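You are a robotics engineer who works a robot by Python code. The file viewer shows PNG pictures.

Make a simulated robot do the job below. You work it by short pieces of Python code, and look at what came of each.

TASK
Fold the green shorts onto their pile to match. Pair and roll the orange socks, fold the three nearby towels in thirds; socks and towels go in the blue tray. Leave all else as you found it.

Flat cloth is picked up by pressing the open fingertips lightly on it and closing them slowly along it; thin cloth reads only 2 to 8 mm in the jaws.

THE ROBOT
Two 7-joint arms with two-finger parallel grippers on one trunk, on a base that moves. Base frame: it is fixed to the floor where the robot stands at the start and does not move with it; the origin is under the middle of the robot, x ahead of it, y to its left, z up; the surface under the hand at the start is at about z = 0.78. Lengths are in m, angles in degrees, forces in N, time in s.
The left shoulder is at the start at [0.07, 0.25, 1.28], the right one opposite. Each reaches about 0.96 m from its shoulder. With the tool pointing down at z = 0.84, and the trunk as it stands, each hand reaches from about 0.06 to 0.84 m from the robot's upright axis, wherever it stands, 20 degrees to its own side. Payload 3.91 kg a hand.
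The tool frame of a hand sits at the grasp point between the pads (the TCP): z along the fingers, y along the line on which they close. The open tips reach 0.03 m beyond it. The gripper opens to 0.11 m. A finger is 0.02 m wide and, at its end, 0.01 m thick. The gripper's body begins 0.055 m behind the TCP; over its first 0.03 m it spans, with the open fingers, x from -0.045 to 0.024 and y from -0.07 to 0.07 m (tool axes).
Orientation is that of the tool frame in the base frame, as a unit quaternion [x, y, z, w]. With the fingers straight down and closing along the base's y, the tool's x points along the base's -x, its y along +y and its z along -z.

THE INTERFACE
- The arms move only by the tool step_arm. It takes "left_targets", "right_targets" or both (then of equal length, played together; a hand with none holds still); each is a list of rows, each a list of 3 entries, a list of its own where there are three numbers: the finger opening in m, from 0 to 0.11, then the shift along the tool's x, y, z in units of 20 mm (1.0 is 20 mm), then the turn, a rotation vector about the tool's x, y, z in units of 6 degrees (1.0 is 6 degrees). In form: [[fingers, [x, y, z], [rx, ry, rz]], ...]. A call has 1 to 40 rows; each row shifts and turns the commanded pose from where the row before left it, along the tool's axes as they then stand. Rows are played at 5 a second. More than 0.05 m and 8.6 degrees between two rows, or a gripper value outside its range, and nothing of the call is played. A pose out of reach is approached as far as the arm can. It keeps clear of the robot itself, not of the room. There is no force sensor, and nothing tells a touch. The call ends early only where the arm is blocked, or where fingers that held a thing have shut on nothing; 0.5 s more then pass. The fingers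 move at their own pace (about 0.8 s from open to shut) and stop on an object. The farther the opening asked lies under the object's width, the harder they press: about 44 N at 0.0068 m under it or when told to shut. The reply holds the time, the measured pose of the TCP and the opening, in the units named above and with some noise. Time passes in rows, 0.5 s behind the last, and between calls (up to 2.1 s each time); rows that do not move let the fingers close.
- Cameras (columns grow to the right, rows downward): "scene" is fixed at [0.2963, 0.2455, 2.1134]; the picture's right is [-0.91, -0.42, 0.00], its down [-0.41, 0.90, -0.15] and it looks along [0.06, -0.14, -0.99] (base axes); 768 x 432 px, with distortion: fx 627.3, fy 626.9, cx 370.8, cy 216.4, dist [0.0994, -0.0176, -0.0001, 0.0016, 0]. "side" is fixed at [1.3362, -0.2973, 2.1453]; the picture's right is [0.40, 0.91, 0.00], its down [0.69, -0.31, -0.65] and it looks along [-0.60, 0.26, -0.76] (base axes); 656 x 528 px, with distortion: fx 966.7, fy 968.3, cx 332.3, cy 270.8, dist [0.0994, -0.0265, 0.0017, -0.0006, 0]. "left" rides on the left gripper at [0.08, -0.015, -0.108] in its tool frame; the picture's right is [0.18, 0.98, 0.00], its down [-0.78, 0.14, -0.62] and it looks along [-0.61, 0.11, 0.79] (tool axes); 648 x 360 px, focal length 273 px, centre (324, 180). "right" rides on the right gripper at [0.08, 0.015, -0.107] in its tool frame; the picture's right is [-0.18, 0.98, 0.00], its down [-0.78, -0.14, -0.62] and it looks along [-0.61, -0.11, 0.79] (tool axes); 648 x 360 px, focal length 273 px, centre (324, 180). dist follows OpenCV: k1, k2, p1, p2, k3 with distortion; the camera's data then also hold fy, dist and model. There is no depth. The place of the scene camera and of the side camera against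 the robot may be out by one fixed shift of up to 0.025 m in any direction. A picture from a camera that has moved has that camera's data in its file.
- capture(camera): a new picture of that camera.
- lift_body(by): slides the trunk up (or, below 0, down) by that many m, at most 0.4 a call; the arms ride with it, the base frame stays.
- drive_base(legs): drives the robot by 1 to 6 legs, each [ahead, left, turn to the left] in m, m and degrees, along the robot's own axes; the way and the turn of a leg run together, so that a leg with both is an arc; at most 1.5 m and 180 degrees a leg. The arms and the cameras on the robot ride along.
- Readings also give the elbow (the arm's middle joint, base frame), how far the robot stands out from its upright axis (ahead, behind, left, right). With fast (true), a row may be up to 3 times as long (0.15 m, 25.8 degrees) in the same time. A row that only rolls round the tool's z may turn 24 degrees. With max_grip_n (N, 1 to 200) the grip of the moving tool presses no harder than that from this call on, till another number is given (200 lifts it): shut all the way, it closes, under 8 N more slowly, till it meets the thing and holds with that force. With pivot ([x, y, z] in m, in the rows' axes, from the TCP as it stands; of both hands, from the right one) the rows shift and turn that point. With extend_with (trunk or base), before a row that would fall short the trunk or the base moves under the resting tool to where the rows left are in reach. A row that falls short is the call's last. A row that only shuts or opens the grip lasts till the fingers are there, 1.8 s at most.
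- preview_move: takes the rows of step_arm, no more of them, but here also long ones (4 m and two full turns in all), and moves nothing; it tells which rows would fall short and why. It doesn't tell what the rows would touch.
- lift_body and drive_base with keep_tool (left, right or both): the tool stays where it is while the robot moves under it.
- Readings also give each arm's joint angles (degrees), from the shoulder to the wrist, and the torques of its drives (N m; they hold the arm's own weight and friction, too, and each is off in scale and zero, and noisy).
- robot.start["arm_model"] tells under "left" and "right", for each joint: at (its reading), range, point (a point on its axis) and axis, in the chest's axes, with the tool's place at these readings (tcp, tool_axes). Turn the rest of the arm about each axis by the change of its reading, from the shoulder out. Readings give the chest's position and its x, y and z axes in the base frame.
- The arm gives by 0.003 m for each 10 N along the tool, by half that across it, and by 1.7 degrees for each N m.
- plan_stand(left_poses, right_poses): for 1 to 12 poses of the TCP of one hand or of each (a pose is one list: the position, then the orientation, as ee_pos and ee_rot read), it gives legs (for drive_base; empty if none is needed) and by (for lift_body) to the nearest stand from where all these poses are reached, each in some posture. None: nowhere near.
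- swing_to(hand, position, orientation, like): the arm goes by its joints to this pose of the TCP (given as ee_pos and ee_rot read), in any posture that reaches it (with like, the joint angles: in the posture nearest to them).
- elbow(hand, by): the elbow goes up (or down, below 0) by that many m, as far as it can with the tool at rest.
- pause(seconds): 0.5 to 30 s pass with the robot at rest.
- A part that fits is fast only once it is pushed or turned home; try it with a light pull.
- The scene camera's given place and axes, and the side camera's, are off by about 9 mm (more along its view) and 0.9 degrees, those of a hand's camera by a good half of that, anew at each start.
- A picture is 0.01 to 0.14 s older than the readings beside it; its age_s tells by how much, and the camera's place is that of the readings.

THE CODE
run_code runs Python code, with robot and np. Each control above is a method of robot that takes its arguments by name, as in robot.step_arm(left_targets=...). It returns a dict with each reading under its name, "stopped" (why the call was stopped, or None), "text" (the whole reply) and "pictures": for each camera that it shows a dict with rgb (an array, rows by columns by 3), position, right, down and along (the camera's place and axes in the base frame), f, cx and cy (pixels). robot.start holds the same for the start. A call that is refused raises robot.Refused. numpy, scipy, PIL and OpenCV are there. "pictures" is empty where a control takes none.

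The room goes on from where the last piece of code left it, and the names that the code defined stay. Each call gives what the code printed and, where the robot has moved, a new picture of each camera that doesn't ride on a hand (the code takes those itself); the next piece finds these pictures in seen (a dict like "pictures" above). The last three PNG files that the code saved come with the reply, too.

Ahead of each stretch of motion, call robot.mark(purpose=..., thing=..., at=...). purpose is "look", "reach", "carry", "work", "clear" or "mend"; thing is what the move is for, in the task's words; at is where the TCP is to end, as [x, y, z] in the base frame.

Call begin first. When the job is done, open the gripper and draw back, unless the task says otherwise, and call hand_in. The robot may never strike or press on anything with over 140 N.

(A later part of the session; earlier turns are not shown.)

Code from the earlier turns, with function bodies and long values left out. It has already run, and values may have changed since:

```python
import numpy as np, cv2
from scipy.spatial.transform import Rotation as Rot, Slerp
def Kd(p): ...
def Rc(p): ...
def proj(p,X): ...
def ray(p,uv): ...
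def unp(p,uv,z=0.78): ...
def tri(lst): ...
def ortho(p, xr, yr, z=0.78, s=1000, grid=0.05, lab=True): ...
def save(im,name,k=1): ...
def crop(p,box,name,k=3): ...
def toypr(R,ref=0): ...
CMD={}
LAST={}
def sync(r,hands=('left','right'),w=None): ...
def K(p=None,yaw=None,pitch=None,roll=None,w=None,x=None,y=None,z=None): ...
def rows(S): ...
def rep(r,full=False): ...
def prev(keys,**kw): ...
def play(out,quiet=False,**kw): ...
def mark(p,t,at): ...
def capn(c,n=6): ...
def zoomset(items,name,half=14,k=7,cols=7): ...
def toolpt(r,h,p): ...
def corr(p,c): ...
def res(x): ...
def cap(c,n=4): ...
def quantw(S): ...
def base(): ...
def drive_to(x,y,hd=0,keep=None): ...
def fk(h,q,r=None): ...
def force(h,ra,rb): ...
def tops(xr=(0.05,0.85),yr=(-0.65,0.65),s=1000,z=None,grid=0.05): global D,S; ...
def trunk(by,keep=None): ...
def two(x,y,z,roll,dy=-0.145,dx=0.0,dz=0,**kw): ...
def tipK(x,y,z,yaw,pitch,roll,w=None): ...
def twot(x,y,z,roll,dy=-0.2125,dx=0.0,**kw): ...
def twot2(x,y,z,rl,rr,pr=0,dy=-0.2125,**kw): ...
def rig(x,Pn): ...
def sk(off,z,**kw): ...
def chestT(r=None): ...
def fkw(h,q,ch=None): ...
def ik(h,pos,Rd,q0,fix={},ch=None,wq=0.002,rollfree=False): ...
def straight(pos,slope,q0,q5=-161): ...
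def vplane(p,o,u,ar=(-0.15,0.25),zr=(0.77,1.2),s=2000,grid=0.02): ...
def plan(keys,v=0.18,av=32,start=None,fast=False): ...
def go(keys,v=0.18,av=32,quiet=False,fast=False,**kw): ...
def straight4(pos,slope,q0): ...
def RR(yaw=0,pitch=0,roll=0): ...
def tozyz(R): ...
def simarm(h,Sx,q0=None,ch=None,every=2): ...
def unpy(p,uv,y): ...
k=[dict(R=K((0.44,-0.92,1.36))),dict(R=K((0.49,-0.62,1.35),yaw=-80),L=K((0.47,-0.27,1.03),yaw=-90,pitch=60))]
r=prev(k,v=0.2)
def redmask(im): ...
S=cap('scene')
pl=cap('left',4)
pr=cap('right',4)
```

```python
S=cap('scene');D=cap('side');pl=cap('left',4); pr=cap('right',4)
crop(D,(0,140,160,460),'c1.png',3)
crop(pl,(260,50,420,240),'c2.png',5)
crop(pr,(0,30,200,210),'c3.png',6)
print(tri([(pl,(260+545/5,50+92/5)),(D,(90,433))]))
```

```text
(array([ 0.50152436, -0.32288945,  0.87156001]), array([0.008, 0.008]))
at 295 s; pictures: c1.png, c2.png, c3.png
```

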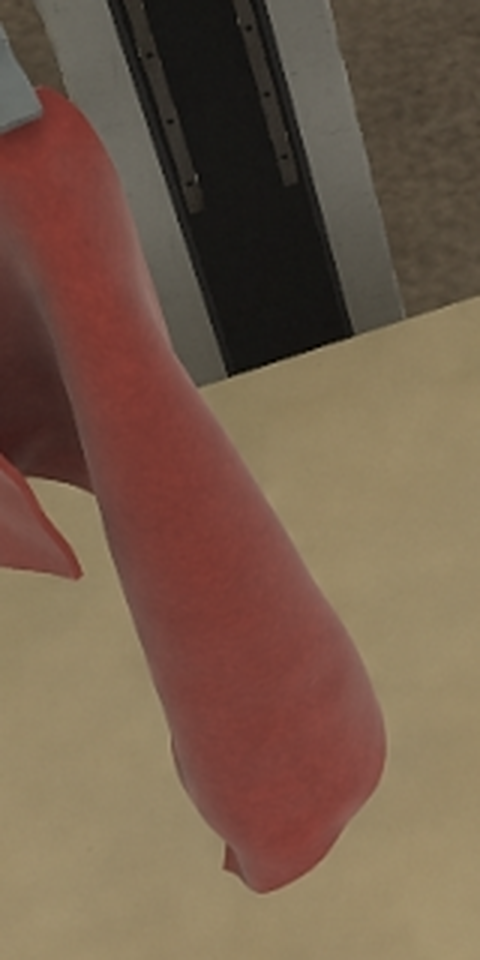

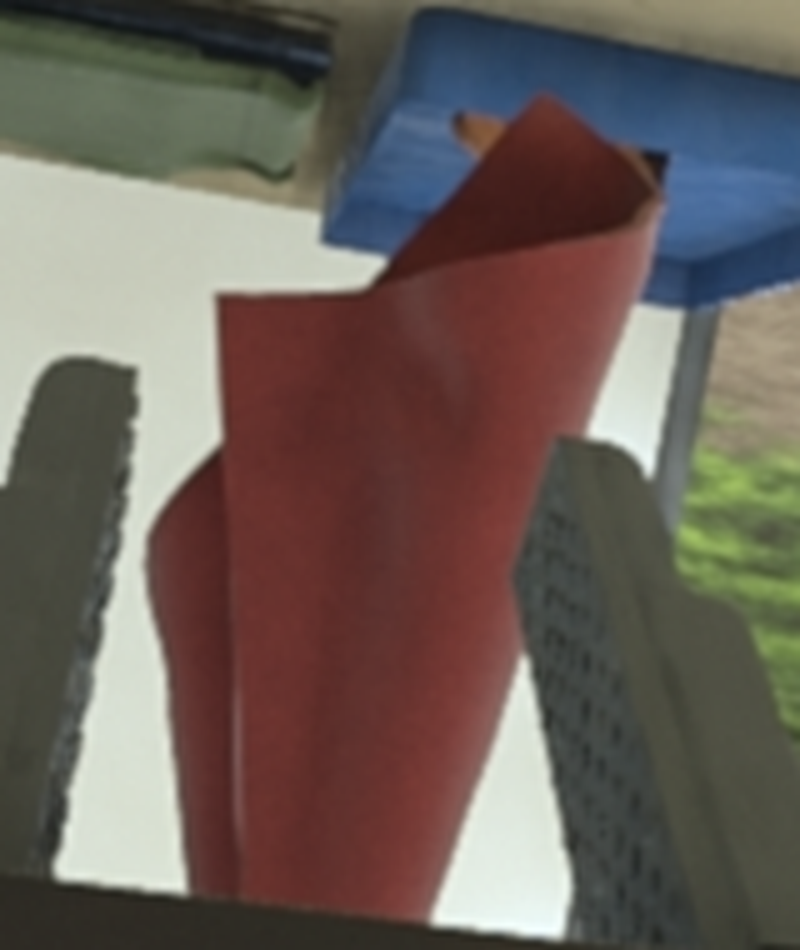

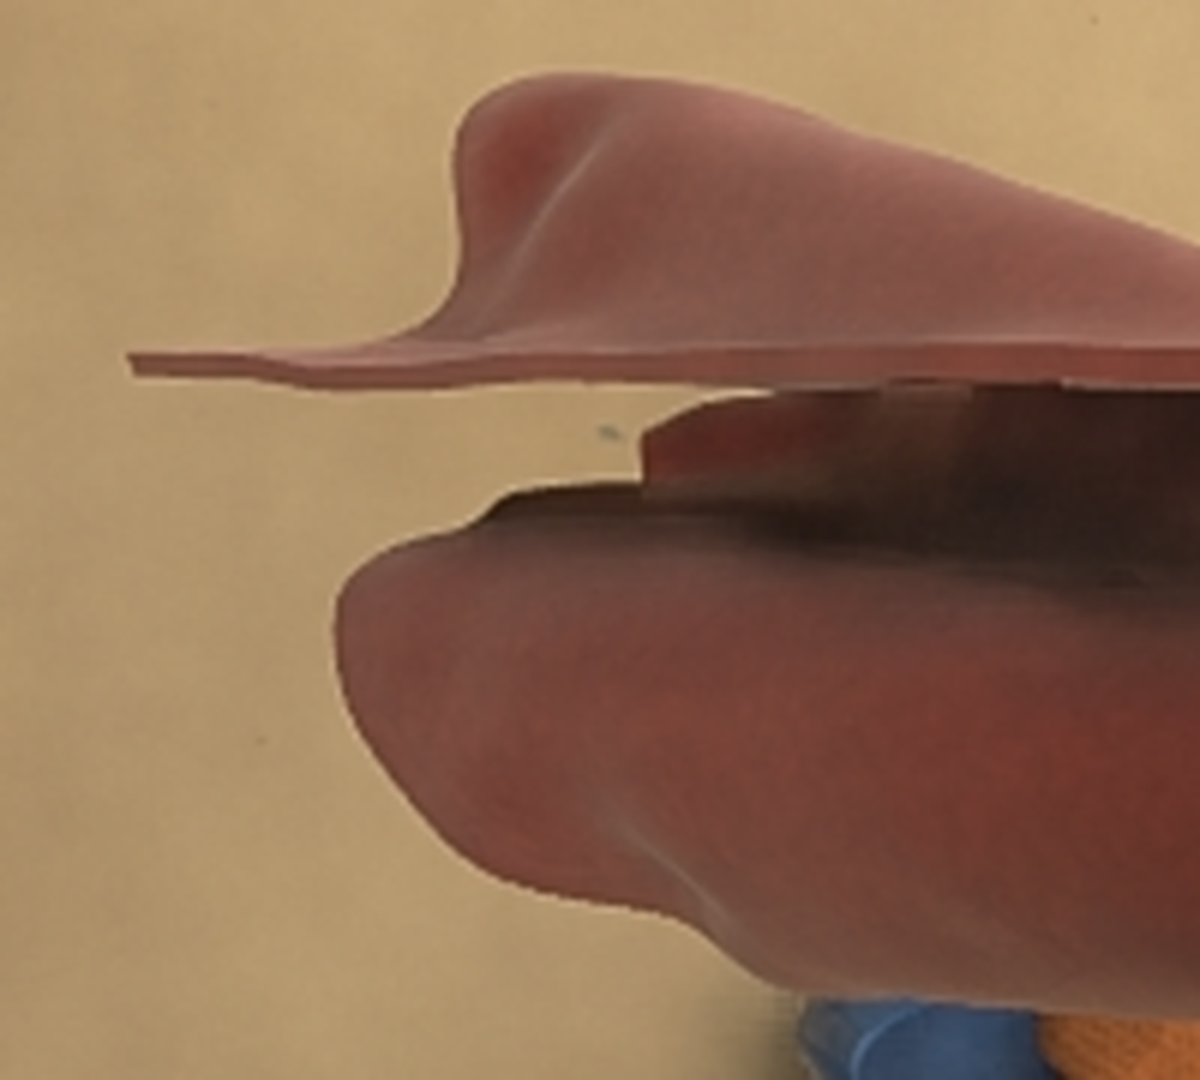

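```python
tip=np.array(LAST['right_ee_pos'])+RR(*CMD['right'][3:6]).apply([0,0,0.03]); print('tip',tip)
for z in (0.98,1.0,1.03,1.06,1.09,1.12):
    P=unp(D,[(26.7,332.3)],z)[0]; print(P.round(3),np.linalg.norm(P-tip).round(3),proj(pl,P[None]).round(),proj(pr,P[None]).round())
A1=tri([(pl,(260+217/5,50+294/5)),(pr,(21.3,30+362/6))]); print(A1,np.linalg.norm(A1[0]-tip))
A3=tri([(pl,(260+545/5,50+92/5)),(D,(225/3,140+868/3))]); print(A3,np.linalg.norm(A3[0]-tip))
```

```text
tip [ 0.45432369 -0.30956029  1.33290749]
[ 0.379 -0.359  0.98 ] 0.364 [[295. 119.]] [[ 47. 154.]]
[ 0.396 -0.357  1.   ] 0.341 [[302. 131.]] [[ 69. 151.]]
[ 0.421 -0.356  1.03 ] 0.308 [[313. 149.]] [[102. 146.]]
[ 0.447 -0.354  1.06 ] 0.277 [[324. 166.]] [[135. 141.]]
[ 0.472 -0.352  1.09 ] 0.247 [[334. 184.]] [[168. 137.]]
[ 0.497 -0.35   1.12 ] 0.221 [[345. 200.]] [[201. 132.]]
(array([ 0.3904557 , -0.28903941,  0.96670375]), array([0.0007, 0.0007])) 0.3722974647352321
(array([ 0.49737715, -0.33823108,  0.87282858]), array([0.0011, 0.0011])) 0.4629775537907009
at 295 s; pictures: none, as the robot has not moved
```

```python
A=A1[0]; o=np.array(pr['position']); 
d1=unp(pr,[(21.3,90.3)],0.9)[0]-o; d2=unp(pr,[(150,90.5)],0.9)[0]-o
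n=np.cross(d1,d2); n/=np.linalg.norm(n); print('cam',o,'normal',n)
# hem & edge points in flap plane from left camera
def onplane(p,uv,P0,n):
    o=np.array(p['position']); 
    x=(uv[0]-p['cx'])/p['f']; y=(uv[1]-p['cy'])/p['f']; d=np.array(p['along'])+x*np.array(p['right'])+y*np.array(p['down'])
    return o+d*np.dot(P0-o,n)/np.dot(d,n)
for uv in [(217,294),(370,290),(222,440),(240,890)]:
    print(uv,onplane(pl,(260+uv[0]/5,50+uv[1]/5),A,n).round(3))
for yaw in (-10,-25):
    R_=RR(yaw,80,0); f=R_.apply([0,0,1]); G=A+np.array([0,0,0.009])+f*(0.022-0.03)
    k=[dict(L=K(G-f*0.09+[0,0.06,0.01],yaw=yaw-10,pitch=78,roll=0,w=0.06)),dict(L=K(G-f*0.05,yaw=yaw,pitch=80)),dict(L=K(G))]
    print(yaw,G.round(3),prev(k)['text'][:400]); simarm('left',plan(k)['left'],every=3)
```

```text
cam [ 0.33527344 -0.25440353  1.42565196] normal [-0.19259035 -0.9799515   0.05102955]
(217, 294) [ 0.391 -0.289  0.967]
(370, 290) [ 0.442 -0.3    0.956]
(222, 440) [ 0.399 -0.288  1.013]
(240, 890) [ 0.427 -0.286  1.163]
rows 15 step 1 every row is in reach
-10 [ 0.383 -0.288  0.977] every row is in reach
0 [ 47  68 -57 109 129 -56 -71] elbow [0.09 0.41 1.15] err 0.000 0.0
3 [ 45  71 -59 117 125 -41 -63] elbow [0.07 0.41 1.15] err 0.000 0.0
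6 [ 24  65 -47 134  58 -24   1] elbow [0.04 0.4  1.09] err 0.000 0.0
9 [ -4  26 -36 143   0 -50  20] elbow [-0.05  0.21  0.89] err 0.000 0.0
12 [-16  -2 -46 132 -43 -47  25] elbow [-0.14  0.02  0.86] err 0.000 0.0
15 [ -8 -13 -42 114 -52 -43  32] elbow [-0.08 -0.06  0.86] err 0.000 0.0
rows 13 step 1 every row is in reach
-25 [ 0.383 -0.286  0.977] every row is in reach
0 [ 47  68 -57 109 129 -56 -71] elbow [0.09 0.41 1.15] err 0.000 0.0
3 [ 44  71 -60 119 124 -37 -62] elbow [0.07 0.41 1.15] err 0.000 0.0
6 [ 12  54 -37 137  45 -30   6] elbow [0.02 0.36 1.02] err 0.000 0.0
9 [ -8  17 -37 139  -3 -45  11] elbow [-0.08  0.15  0.87] err 0.000 0.0
12 [ -9  -5 -40 123 -25 -40  13] elbow [-0.09 -0.    0.85] err 0.000 0.0
13 [ -5  -6 -39 118 -24 -39  13] elbow [-0.06 -0.02  0.85] err 0.000 0.0
at 295 s; pictures: scene, side
```

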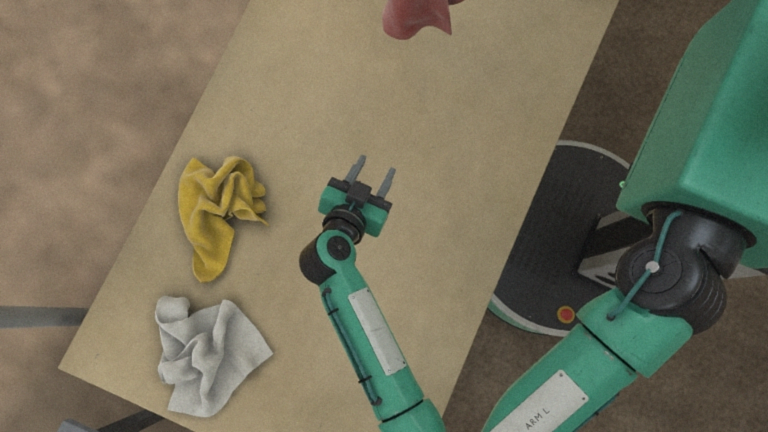

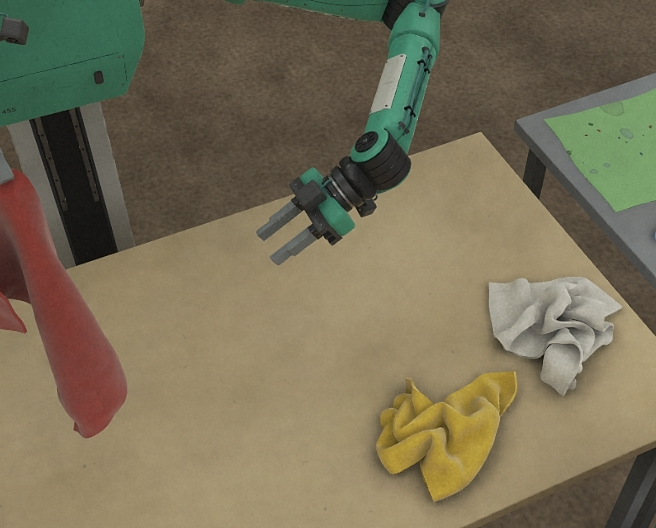

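```python
for tgt,yw in [((0.53,-0.20,1.35),-79),((0.56,-0.22,1.35),-85),((0.55,-0.15,1.34),-75)]:
    dlt=np.array(tgt)-CMD['right'][:3]
    R_=RR(-15,82,0); f=R_.apply([0,0,1]); G=A+dlt+np.array([0,0,0.009])+f*(0.022-0.03)
    k=[dict(R=K(tgt,yaw=yw),L=K(G-f*0.09+[0,0.03,0.0],yaw=-25,pitch=80,roll=0,w=0.06)),dict(L=K(G-f*0.05,yaw=-15,pitch=82)),dict(L=K(G))]
    print(tgt,G.round(3),prev(k)['text'][:300]); simarm('left',plan(k)['left'],every=4); simarm('right',plan(k)['right'],every=20)
```

```text
rows 14 step 1 every row is in reach
(0.53, -0.2, 1.35) [ 0.483 -0.173  0.977] every row is in reach
0 [ 47  68 -57 109 129 -56 -71] elbow [0.09 0.41 1.15] err 0.000 0.0
4 [ 43  70 -59 116 124 -35 -62] elbow [0.07 0.41 1.14] err 0.000 0.0
8 [  9  48 -31 129  39 -29   8] elbow [0.02 0.33 0.98] err 0.000 0.0
12 [ -5   2 -26 125 -15 -39  13] elbow [-0.06  0.05  0.85] err 0.000 0.0
14 [  2  -3 -25 114 -17 -36  14] elbow [-0.01  0.01  0.85] err 0.000 0.0
0 [  94   34  -56  124   58 -102  155] elbow [ 0.3  -0.67  1.28] err 0.000 0.0
14 [ 95  17 -64 101  48 -94 151] elbow [ 0.34 -0.56  1.29] err 0.000 0.0
rows 14 step 1 every row is in reach
(0.56, -0.22, 1.35) [ 0.513 -0.193  0.977] every row is in reach
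0 [ 47  68 -57 109 129 -56 -71] elbow [0.09 0.41 1.15] err 0.000 0.0
4 [ 44  69 -60 116 123 -35 -61] elbow [0.08 0.41 1.14] err 0.000 0.0
8 [ 13  45 -34 127  37 -31   9] elbow [0.04 0.32 0.97] err 0.000 0.0
12 [  0   1 -28 120 -17 -39  16] elbow [-0.02  0.04  0.85] err 0.000 0.0
14 [  7  -4 -26 108 -19 -36  17] elbow [0.03 0.01 0.86] err 0.000 0.0
0 [  94   34  -56  124   58 -102  155] elbow [ 0.3  -0.67  1.28] err 0.000 0.0
14 [ 96  18 -65  97  46 -95 152] elbow [ 0.34 -0.56  1.3 ] err 0.000 0.0
rows 14 step 1 every row is in reach
(0.55, -0.15, 1.34) [ 0.503 -0.123  0.967] every row is in reach
0 [ 47  68 -57 109 129 -56 -71] elbow [0.09 0.41 1.15] err 0.000 0.0
4 [ 42  70 -58 115 127 -37 -65] elbow [0.07 0.41 1.14] err 0.000 0.0
8 [  8  53 -29 126  48 -24   2] elbow [0.01 0.35 1.  ] err 0.000 0.0
12 [ -5   6 -19 124  -3 -36   7] elbow [-0.06  0.08  0.85] err 0.000 0.0
14 [  3   0 -19 113  -6 -34   7] elbow [-0.    0.04  0.85] err 0.000 0.0
0 [  94   34  -56  124   58 -102  155] elbow [ 0.3  -0.67  1.28] err 0.000 0.0
14 [ 95  12 -66  94  47 -89 149] elbow [ 0.35 -0.52  1.29] err 0.000 0.0
at 295 s; pictures: scene, side
```

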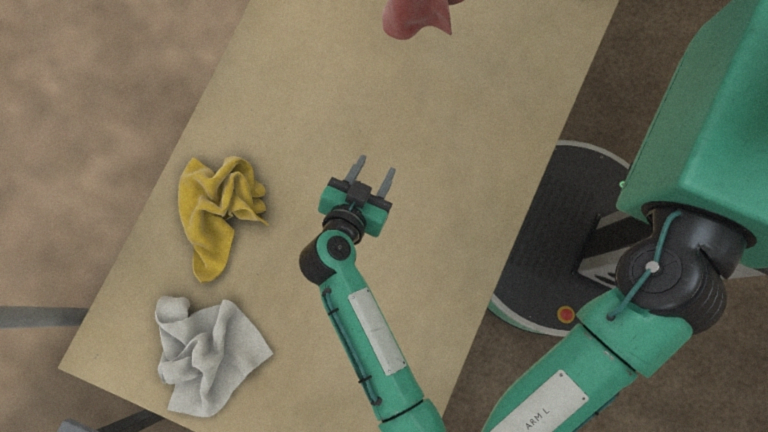

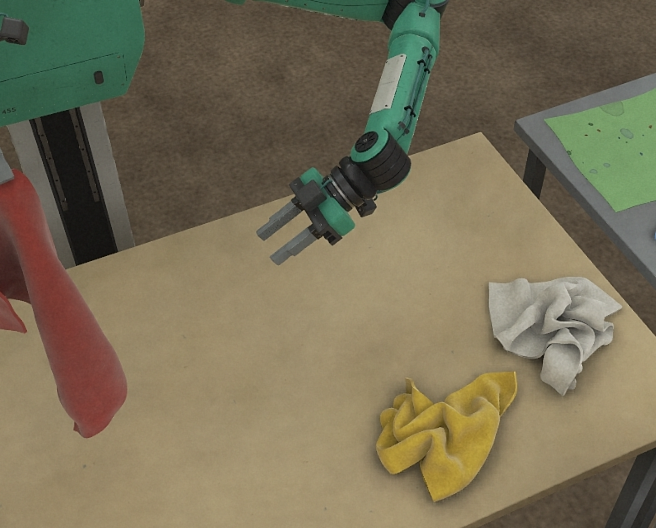

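```python
R_=RR(-18,82,0); f=R_.apply([0,0,1]); G=A+np.array([0,0,0.009])+f*(0.022-0.03)
k=[dict(L=K(G-f*0.09+[0,0.07,0.01],yaw=-30,pitch=78,roll=0,w=0.06)),dict(L=K(G-f*0.06,yaw=-18,pitch=82))]
mark('reach','red towel',G.round(3).tolist())
go(k,v=0.18)
print(LAST['left_elbow'] if 'left_elbow' in LAST else [k_ for k_ in LAST])
S=cap('scene');D=cap('side');pl=cap('left',4); pr=cap('right',4); save(np.vstack([pl['rgb'],pr['rgb']]),'h.png',2)
```

```text
t=299.2 stopped=None
 left pos [ 0.3261 -0.2693  0.9851] ypr [-18.2  81.9   0.1] w 0.0599 | err [-0.3 -1.1 -0.1] | q [ -7   1 -50 125 -47 -46  36]
 right pos [ 0.4302 -0.3178  1.3496] ypr [-78.9  -0.3  55. ] w 0.0040 | err [ 0.  -3.5 -0.5] | q [  94   35  -56  124   58 -102  155]
[-0.0809, 0.0351, 0.851]
at 300 s; pictures: scene, side, h.png
```

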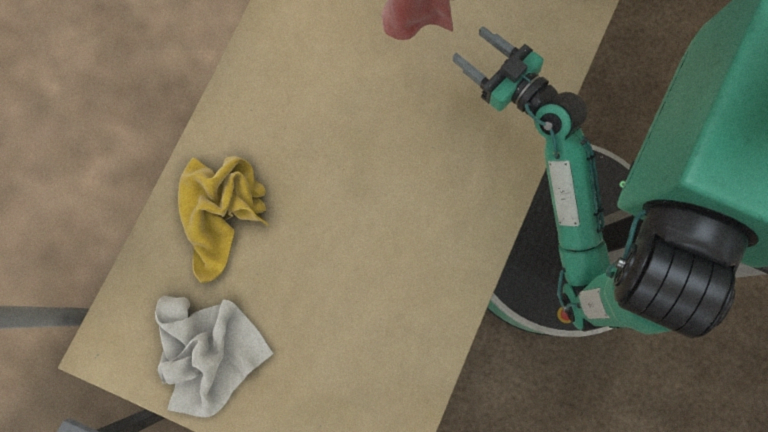

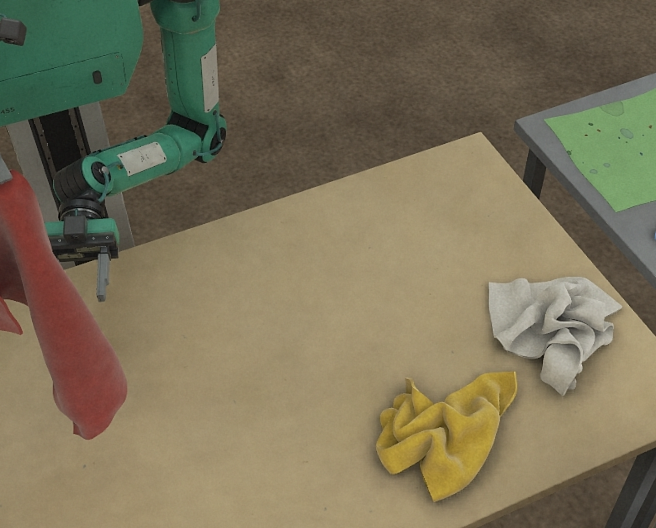

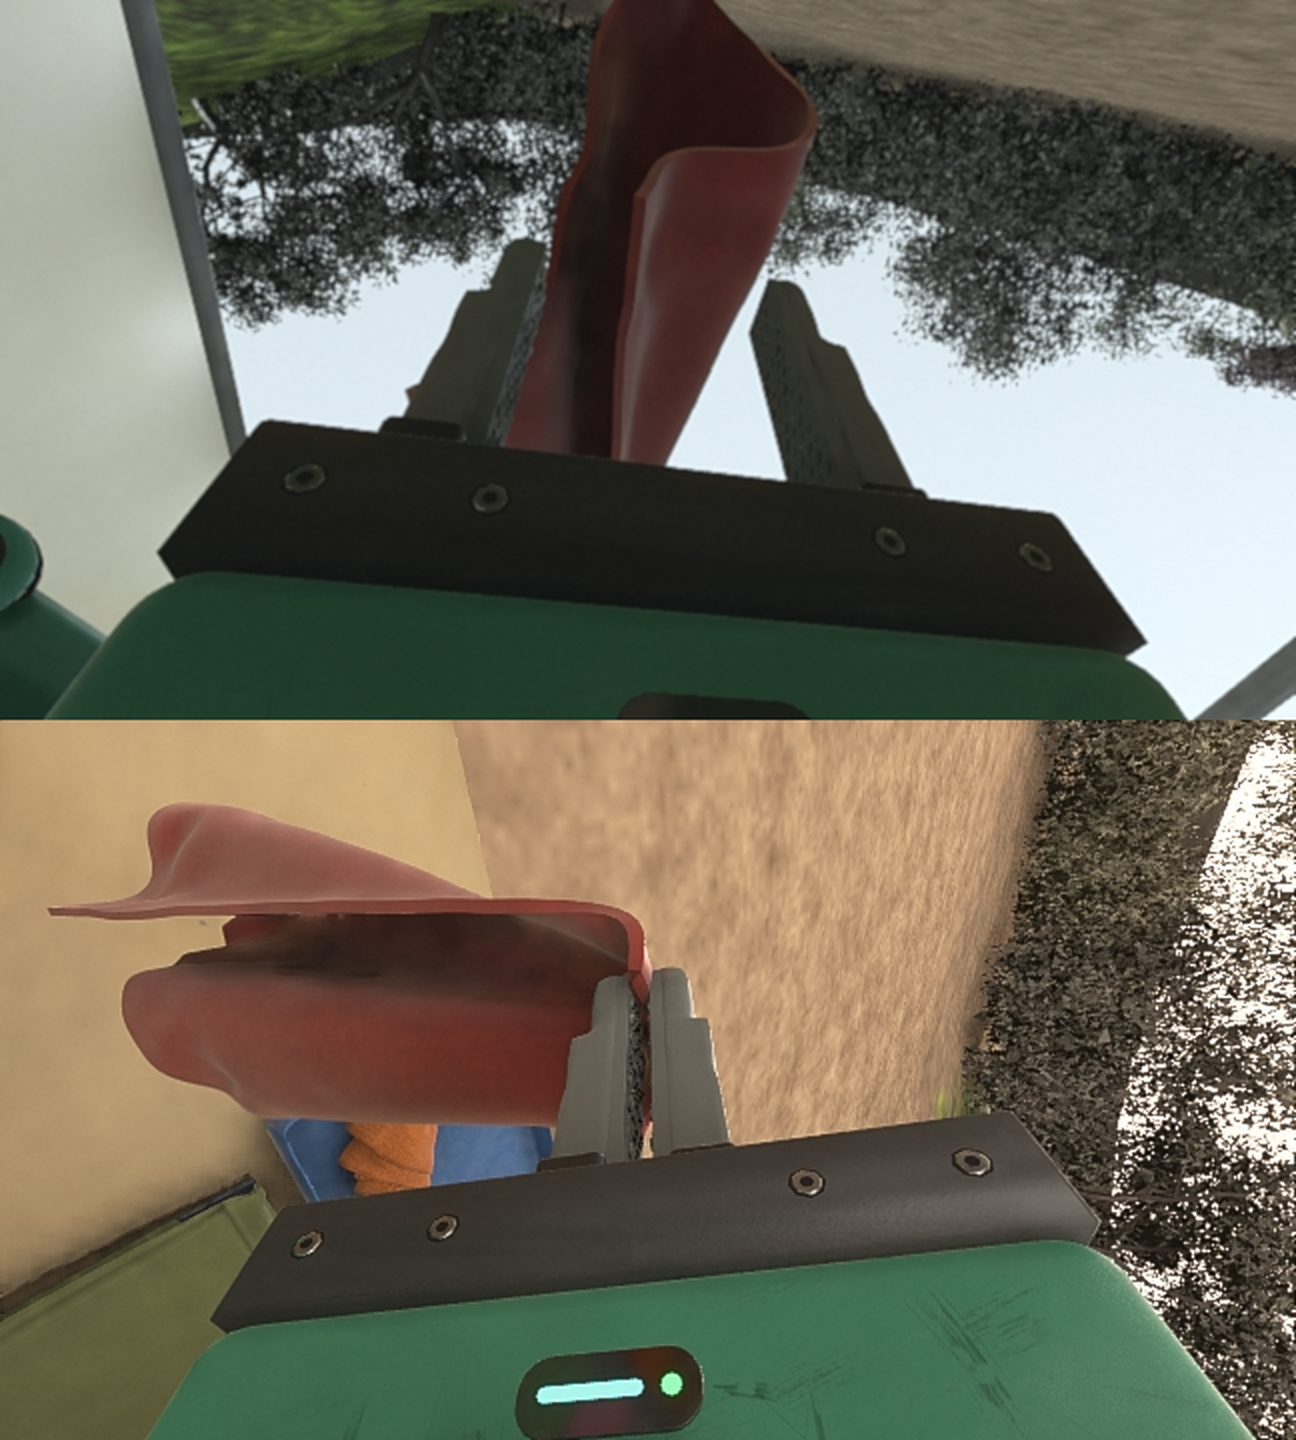

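```python
A=tri([(pl,(319.5,97)),(pr,(25,95.5))]); print(A, tri([(pl,(319.5,97)),(S,(452.3,30.5))]))
A=A[0]
R_=RR(-18,82,0); f=R_.apply([0,0,1]); G=A+np.array([0,0,0.009])+f*(0.024-0.03); print(G)
k=[dict(L=K(G)),
   dict(L=K(G+[0.04,0.10,0.04],yaw=-55,pitch=72),R=K((0.44,-0.35,1.28),yaw=-85,roll=35,pitch=-5)),
   dict(L=K((0.50,-0.05,1.10),yaw=-85,pitch=40),R=K((0.50,-0.37,1.21),yaw=-90,roll=12,pitch=-20)),
   dict(L=K((0.56,-0.02,1.15),yaw=-90,pitch=10),R=K((0.56,-0.38,1.15),yaw=-90,roll=0,pitch=-25))]
print(prev(k)['text'][:500]); simarm('left',plan(k)['left'],every=3); simarm('right',plan(k)['right'],every=3)
```

```text
(array([ 0.39042637, -0.29664822,  0.96595914]), array([0., 0.])) (array([ 0.38919729, -0.29747661,  0.96623607]), array([0.0012, 0.0012]))
[ 0.38477556 -0.29481217  0.97579418]
rows 20 step 1 every row is in reach
every row is in reach
0 [ -7   1 -49 125 -46 -46  36] elbow [-0.08  0.04  0.85] err 0.000 0.0
3 [  3   0 -46 116 -37 -45  35] elbow [-0.01  0.03  0.85] err 0.000 0.0
6 [ 20  23 -49 122   3 -43  28] elbow [0.1  0.18 0.9 ] err 0.000 0.0
9 [ 45  44 -62 120  50 -30  10] elbow [0.17 0.3  1.04] err 0.000 0.0
12 [ 57  49 -60 110  96 -48 -29] elbow [0.19 0.33 1.11] err 0.000 0.0
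15 [ 69  47 -62  99 102 -72 -39] elbow [0.23 0.32 1.16] err 0.000 0.0
18 [ 83  39 -69  86  96 -92 -41] elbow [0.28 0.27 1.22] err 0.000 0.0
20 [ 87  35 -72  81  92 -98 -43] elbow [0.29 0.25 1.24] err 0.000 0.0
0 [  94   34  -56  123   58 -102  155] elbow [ 0.3  -0.67  1.28] err 0.000 0.0
3 [  93   34  -56  123   59 -102  155] elbow [ 0.3  -0.67  1.28] err 0.000 0.0
6 [  90   36  -56  121   65 -105  157] elbow [ 0.29 -0.68  1.26] err 0.000 0.0
9 [  86   37  -55  117   72 -105  158] elbow [ 0.29 -0.69  1.24] err 0.000 0.0
12 [  81   38  -53  110   79 -102  156] elbow [ 0.28 -0.69  1.21] err 0.000 0.0
15 [ 77  37 -51 101  84 -99 151] elbow [ 0.28 -0.69  1.19] err 0.000 0.0
18 [ 74  34 -51  88  89 -99 140] elbow [ 0.29 -0.67  1.17] err 0.000 0.0
20 [ 74  33 -52  82  90 -99 136] elbow [ 0.29 -0.66  1.17] err 0.000 0.0
at 301 s; pictures: scene, side
```

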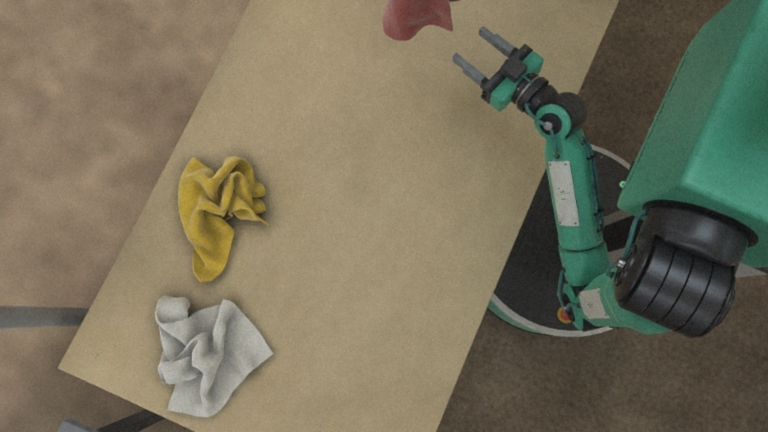

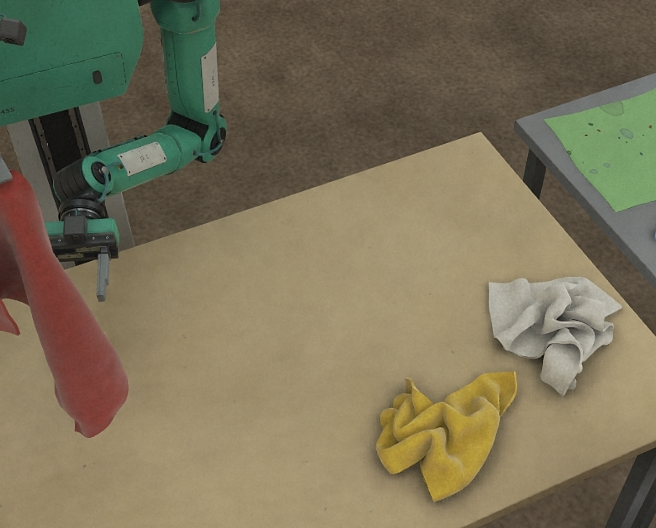

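```python
go([dict(L=K(G,w=0.045),v=0.1,stop=True),dict(L=K(w=0.0),t=0.8),dict(L=K(w=0.0),t=0.2)])
pl=cap('left',4); pr=cap('right',4); save(np.vstack([pl['rgb'],pr['rgb']]),'h.png',2)
```

```text
t=303.4 stopped=None
 left pos [ 0.3849 -0.2957  0.9754] ypr [-19.   82.    0.8] w 0.0027 | err [ 0.1 -0.9 -0.4] | q [  0  -3 -47 115 -44 -44  36]
 right pos [ 0.4303 -0.3181  1.3496] ypr [-78.9  -0.3  55. ] w 0.0040 | err [ 0.1 -3.8 -0.5] | q [  94   35  -56  124   58 -102  155]
at 304 s; pictures: scene, side, h.png
```

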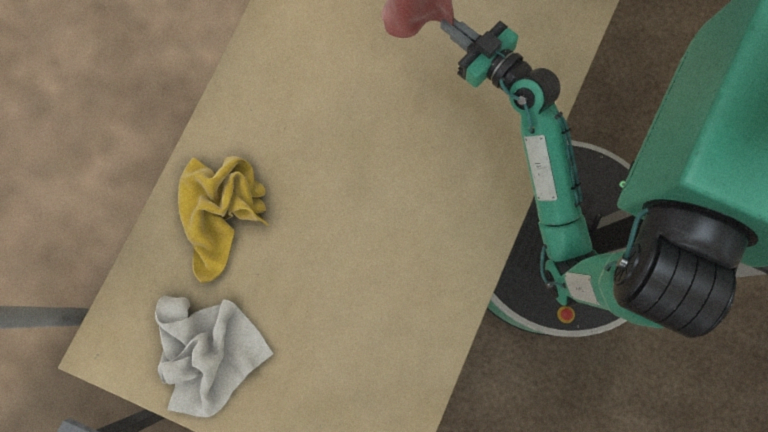

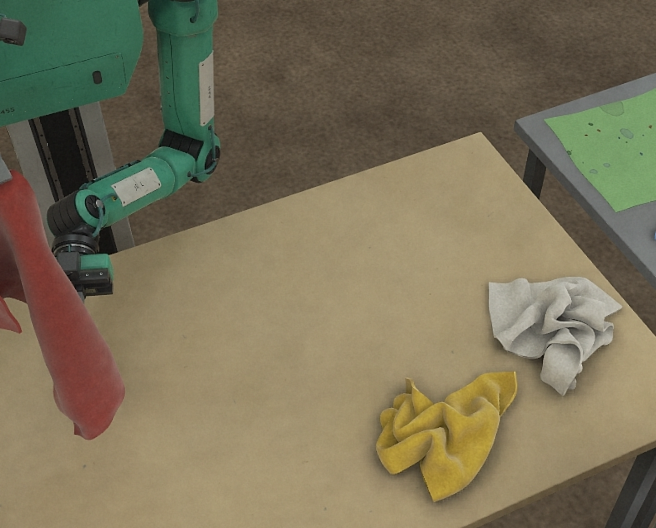

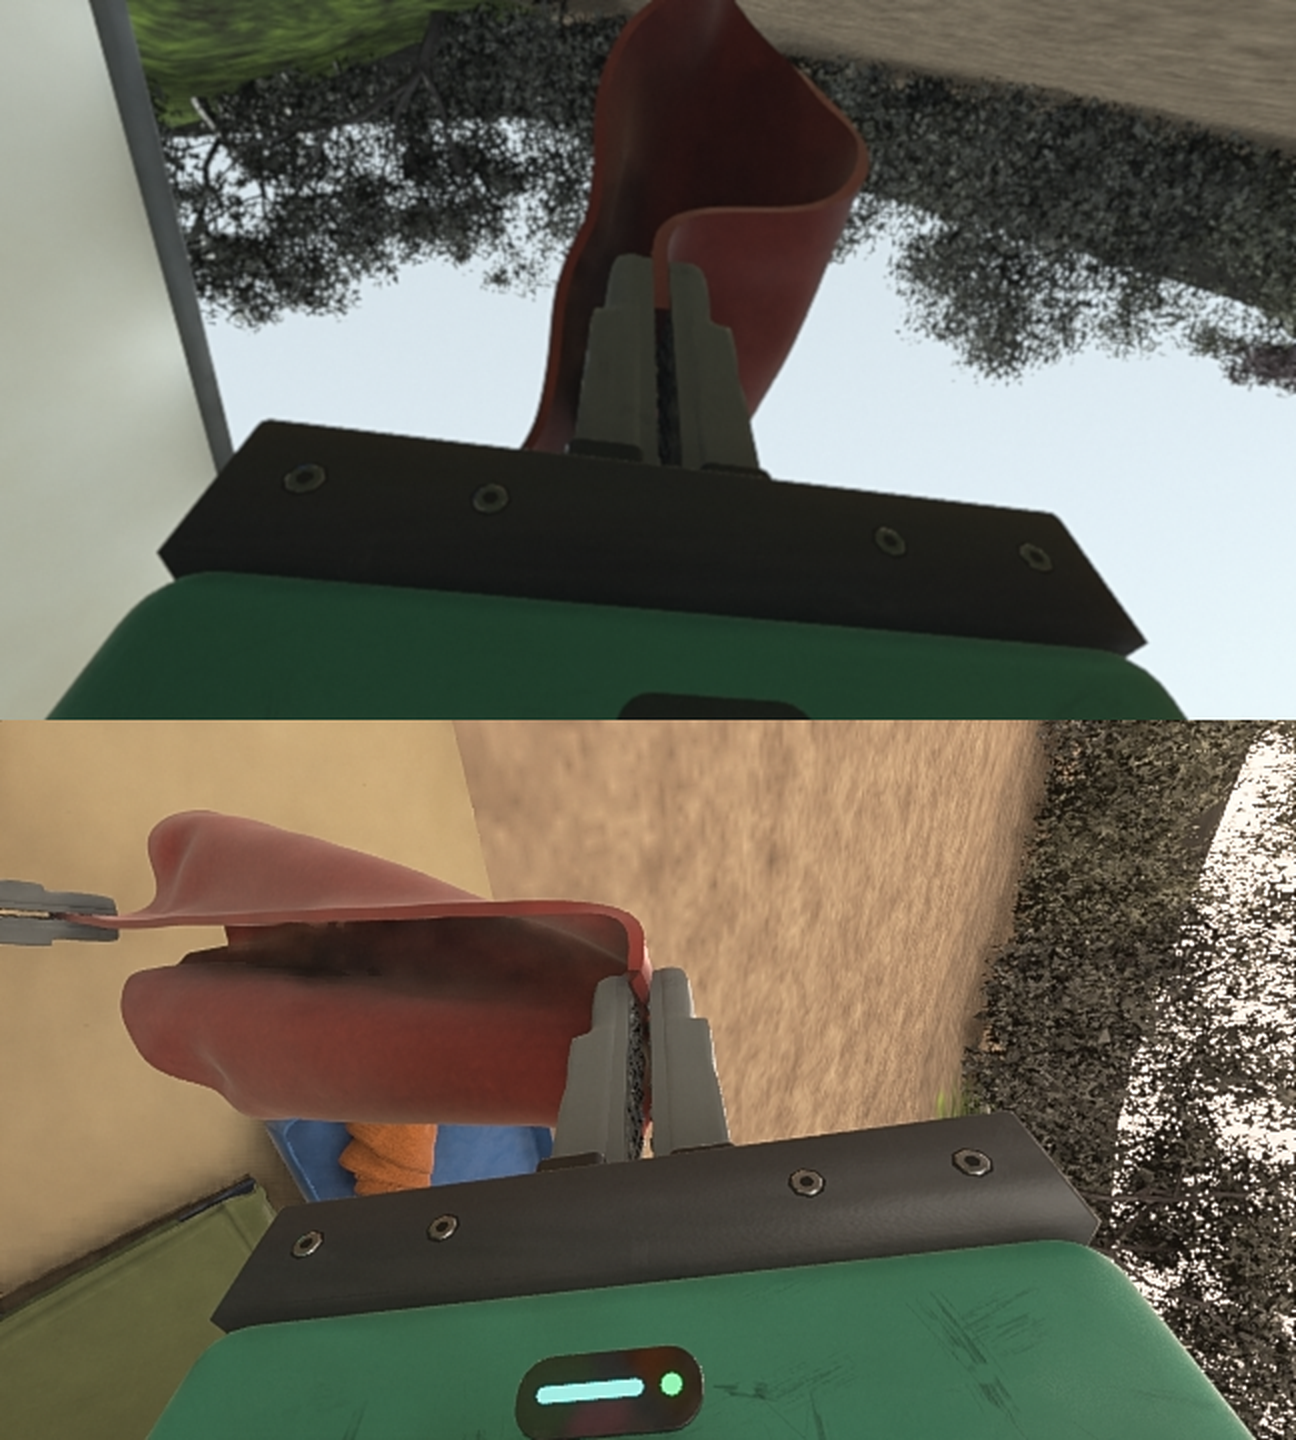

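```python
def tipd(out,d=0.022):
    L=np.array([s_[:3]+RR(*s_[3:6]).apply([0,0,d]) for s_ in out['left']]); R=np.array([s_[:3]+RR(*s_[3:6]).apply([0,0,d]) for s_ in out['right']])
    return np.linalg.norm(L-R,axis=1).round(3)
k=[dict(L=K(G+[0.04,0.11,0.055],yaw=-55,pitch=70),R=K((0.445,-0.335,1.335),yaw=-85,roll=40,pitch=-5)),
   dict(L=K((0.50,-0.07,1.12),yaw=-85,pitch=40),R=K((0.50,-0.365,1.26),yaw=-90,roll=15,pitch=-20)),
   dict(L=K((0.57,-0.008,1.16),yaw=-90,pitch=10),R=K((0.57,-0.383,1.16),yaw=-90,roll=0,pitch=-30))]
print(tipd(plan(k)))
r=prev(k); print(r['text'][:300])
```

```text
[0.367 0.365 0.357 0.348 0.339 0.331 0.325 0.319 0.312 0.306 0.301 0.299
 0.301 0.305 0.313 0.325 0.34  0.354 0.36 ]
rows 18 step 1 every row is in reach
every row is in reach
at 304 s; pictures: scene, side
```

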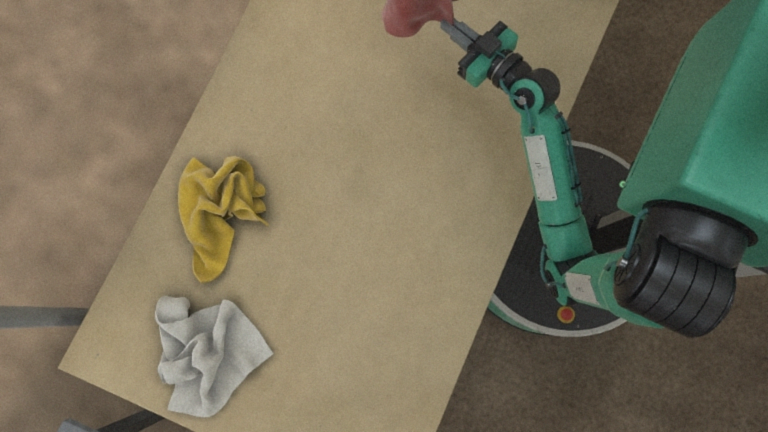

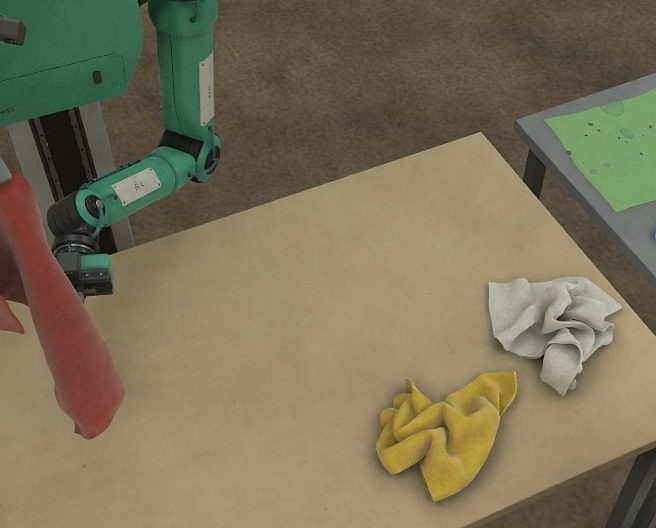

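```python
mark('work','red towel',[0.57,-0.008,1.16])
go(k)
S=cap('scene');D=cap('side');pl=cap('left',4); pr=cap('right',4); save(np.vstack([pl['rgb'],pr['rgb']]),'h.png',2)
```

```text
t=308.8 stopped=None
 left pos [ 0.57   -0.0087  1.1603] ypr [-90.    9.9   0. ] w 0.0027 | err [ 0.  -0.7  0.3] | q [  88   35  -72   80   92 -100  -44]
 right pos [ 0.5704 -0.3838  1.1605] ypr [-90.  -30.    0.2] w 0.0040 | err [ 0.4 -0.8  0.5] | q [ 75  34 -52  81  95 -95 134]
at 309 s; pictures: scene, side, h.png
```

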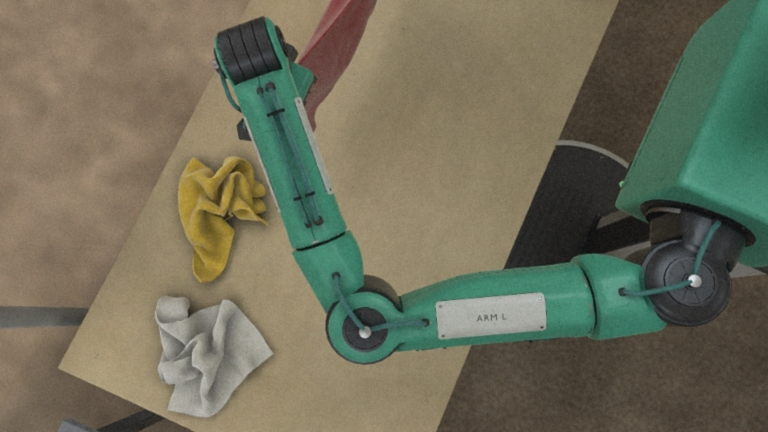

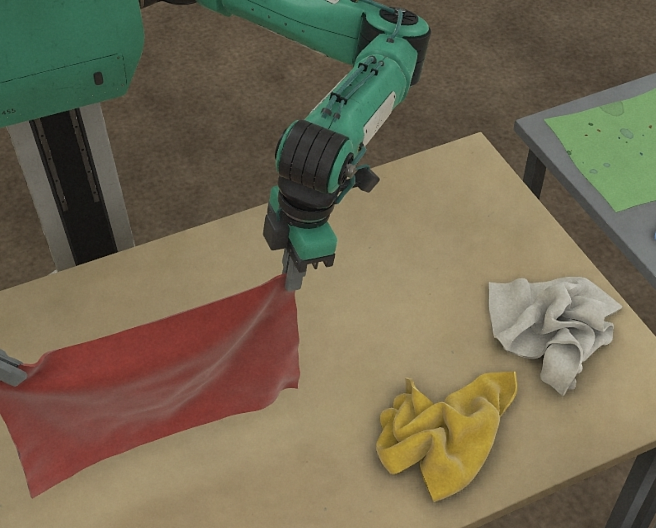

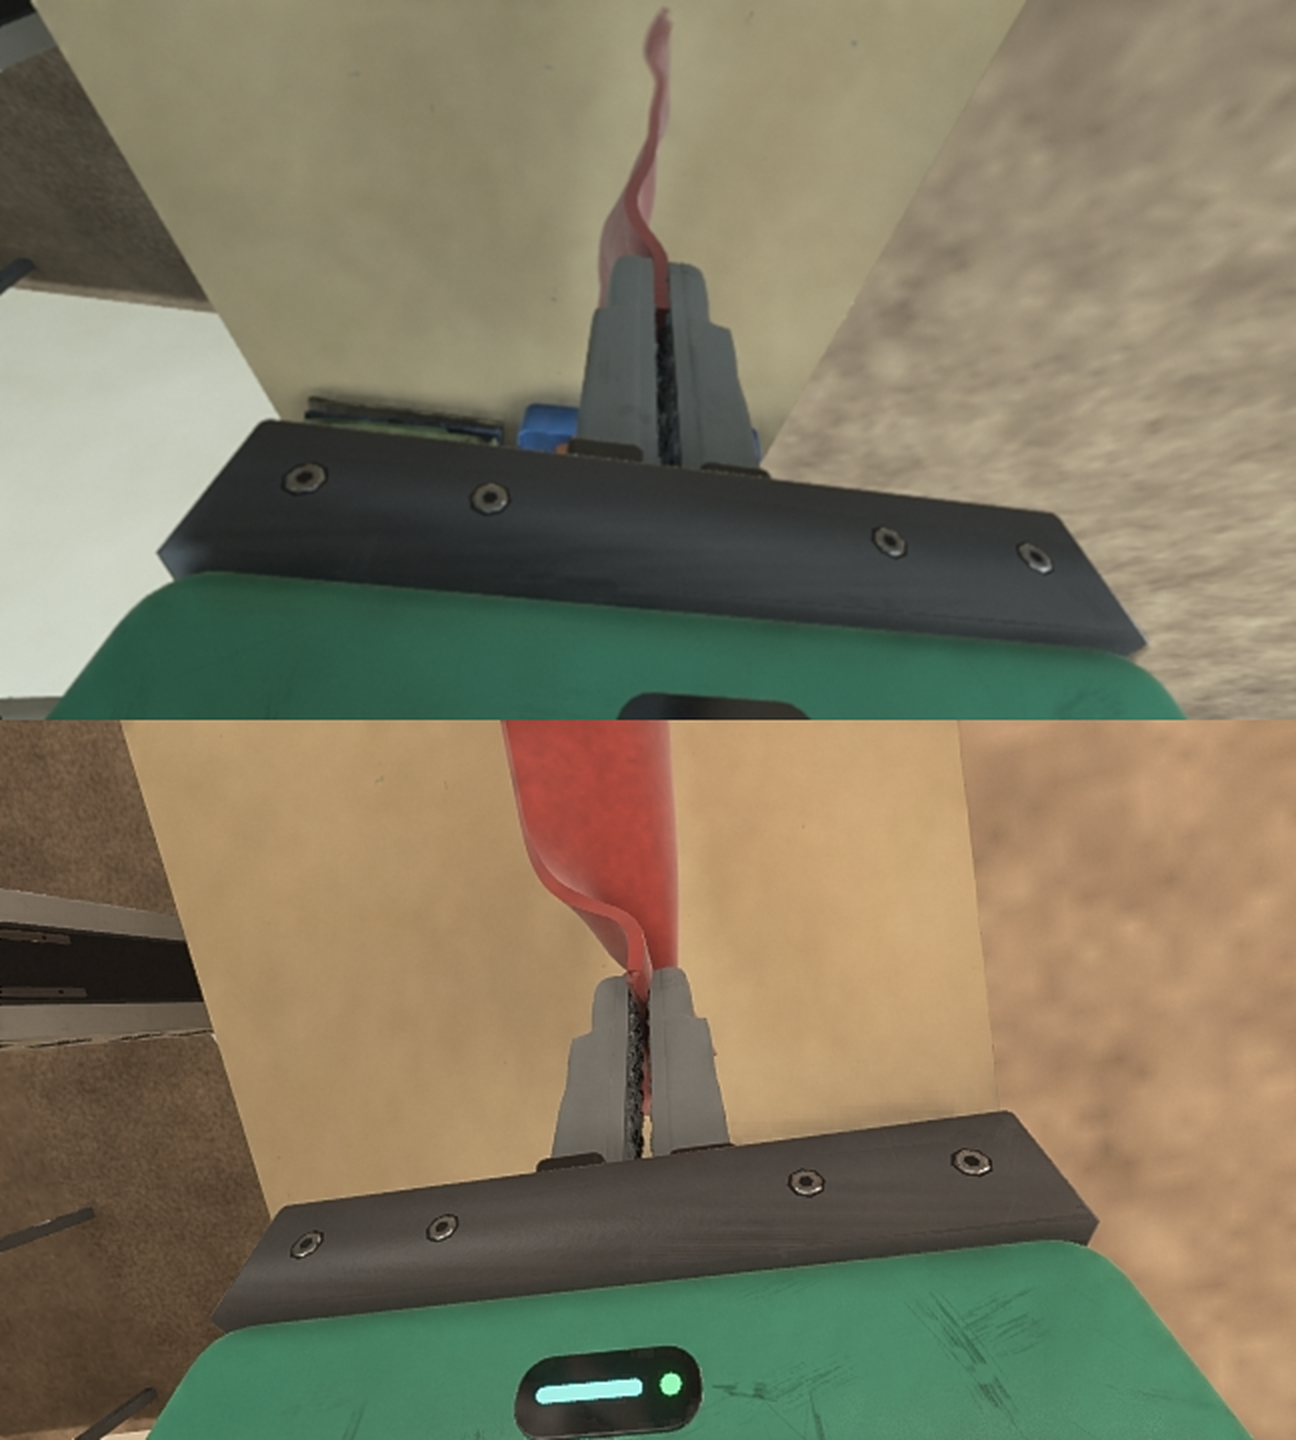

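```python
D=cap('side');S=cap('scene')
def unpx(p,uv,x):
    a=unp(p,[uv],0.0)[0]; o=np.array(p['position']); d=a-o
    return o+d*(x-o[0])/d[0]
crop(D,(0,250,330,510),'c1.png',4)
for uv in [(32,497),(298,387),(160,440),(284,275),(160,316)]: print(uv,unpx(D,uv,0.565).round(3))
print(tri([(D,(298,387)),(pl,(333,5))]))
```

```text
(32, 497) [ 0.565 -0.421  0.85 ]
(298, 387) [ 0.565 -0.01   0.877]
(160, 440) [ 0.565 -0.23   0.873]
(284, 275) [ 0.565 -0.021  1.149]
(160, 316) [ 0.565 -0.19   1.15 ]
(array([ 0.57020925, -0.01172998,  0.88475115]), array([0.0003, 0.0003]))
at 311 s; pictures: c1.png
```

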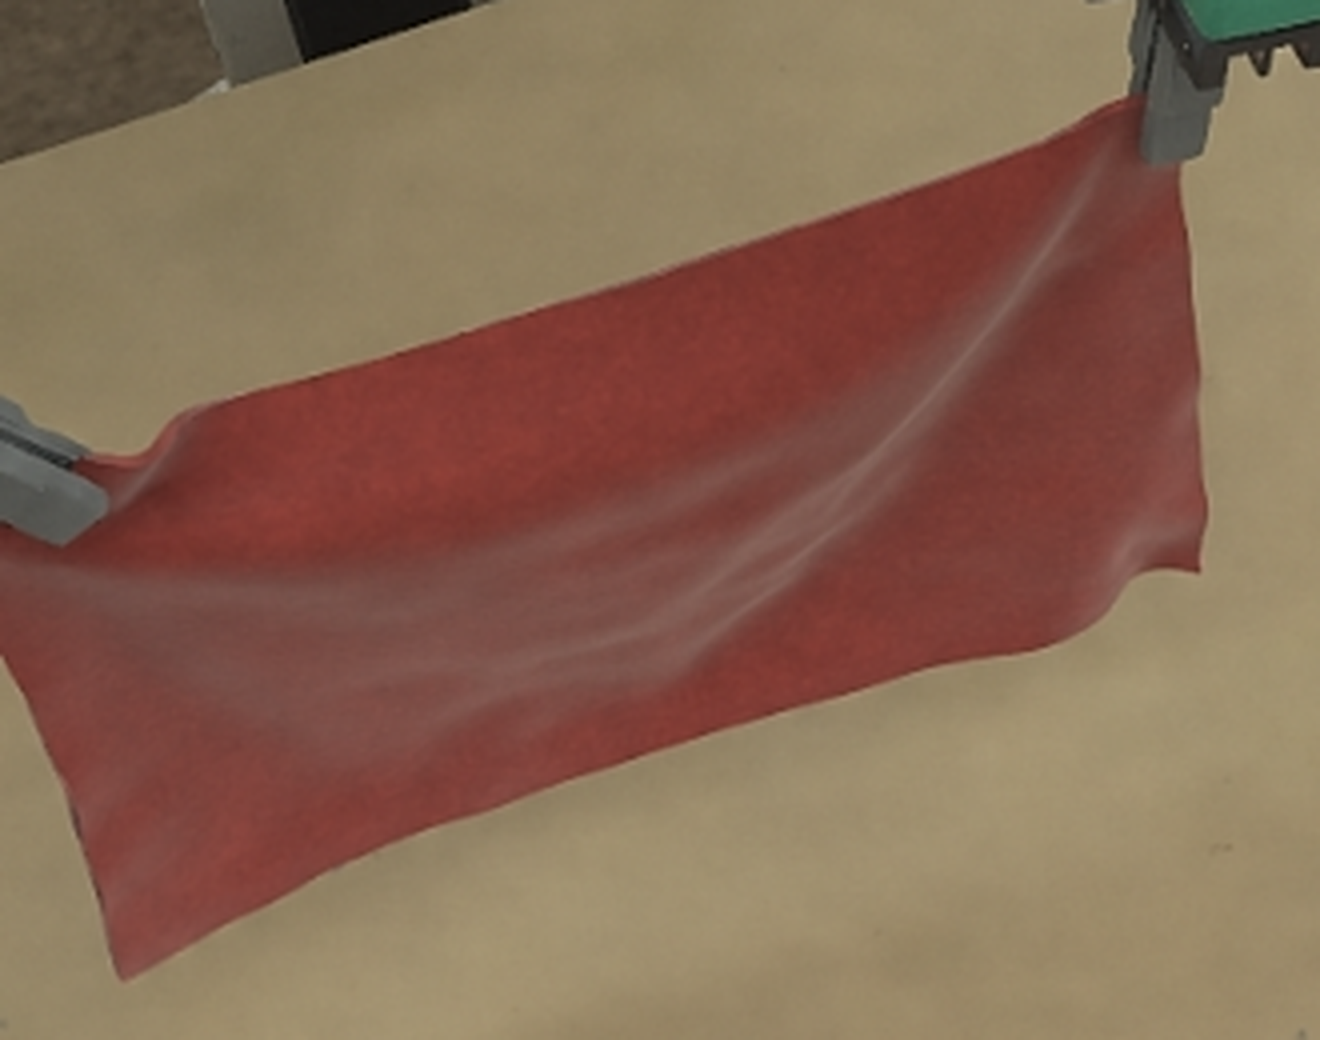

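```python
def lowest(h,pos,R,w):
    pts=[]
    for sx in (-0.01,0.01):
        for sy in (-1,1): pts.append([sx,sy*(w/2+0.01),0.03])
    fing=min(pos[2]+R.apply(np.array(pts))[:,2])
    pts=[[x_,y_,z_] for x_ in(-0.045,0.024) for y_ in(-0.07,0.07) for z_ in(-0.055,-0.085)]
    body=min(pos[2]+R.apply(np.array(pts))[:,2])
    cam=pos[2]+R.apply([0.08,0,-0.108])[2]-0.025
    return round(fing,4),round(body,3),round(cam,3)
def KR(tip,R,w=None,ref=0,d=0.03):
    y_,p_,r_=toypr(R,ref); return K(np.array(tip,float)-R.apply([0,0,d]),yaw=y_,pitch=p_,roll=r_,w=w)
Ry=lambda a: Rot.from_euler('y',a,degrees=True); Rx=lambda a: Rot.from_euler('x',a,degrees=True); Rz=lambda a: Rot.from_euler('z',a,degrees=True)
RL0=RR(-90,10,0); RR0=RR(-90,-30,0)
yl,yr=-0.009,-0.372
k=[]
for x_,z_,t_ in [(0.56,1.07,3),(0.52,1.02,10),(0.42,0.93,22),(0.32,0.845,34),(0.262,0.803,40)]:
    k.append(dict(L=KR((x_,yl,z_),Ry(-t_)*RL0,ref=-90),R=KR((x_,yr,z_+0.003),Ry(-t_)*RR0,ref=-90)))
out=plan(k); print(tipd(out))
for h in out: s_=out[h][-1]; print(h,s_.round(3),lowest(h,s_[:3],RR(*s_[3:6]),0.025))
print(prev(k)['text'][:300]); simarm('left',out['left'],every=4); simarm('right',out['right'],every=4)
```

```text
[0.36  0.365 0.368 0.368 0.368 0.368 0.368 0.368 0.368 0.368 0.368 0.368
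 0.368 0.368 0.368]
left [ 2.4300e-01 -4.0000e-03  8.2600e-01 -9.6466e+01  7.6440e+00  4.0432e+01
  0.0000e+00] (np.float64(0.7872), np.float64(0.819), np.float64(0.871))
right [  0.245  -0.387   0.826 -69.639 -22.521  44.095   0.   ] (np.float64(0.7877), np.float64(0.8), np.float64(0.903))
rows 14 step 1 every row is in reach
every row is in reach
0 [ 88  35 -72  79  92 -99 -45] elbow [0.3  0.25 1.24] err 0.000 0.0
4 [ 76  46 -75 102  79 -83 -37] elbow [0.24 0.32 1.18] err 0.000 0.0
8 [ 63  56 -80 125  54 -70 -21] elbow [0.17 0.36 1.15] err 0.000 0.0
12 [ 43  61 -87 136  12 -65  -4] elbow [0.1  0.38 1.1 ] err 0.000 0.0
14 [ 32  61 -92 136 -11 -65   4] elbow [0.07 0.38 1.07] err 0.000 0.0
0 [ 75  34 -53  80  94 -95 134] elbow [ 0.29 -0.67  1.17] err 0.000 0.0
4 [ 59  44 -54 101  84 -78 134] elbow [ 0.22 -0.73  1.11] err 0.000 0.0
8 [ 41  56 -56 122  64 -59 141] elbow [ 0.13 -0.78  1.08] err 0.000 0.0
12 [ 16  61 -57 132  26 -43 152] elbow [ 0.03 -0.8   1.05] err 0.000 0.0
14 [  0  61 -53 132   4 -36 159] elbow [-0.03 -0.8   1.04] err 0.000 0.0
at 312 s; pictures: scene, side
```

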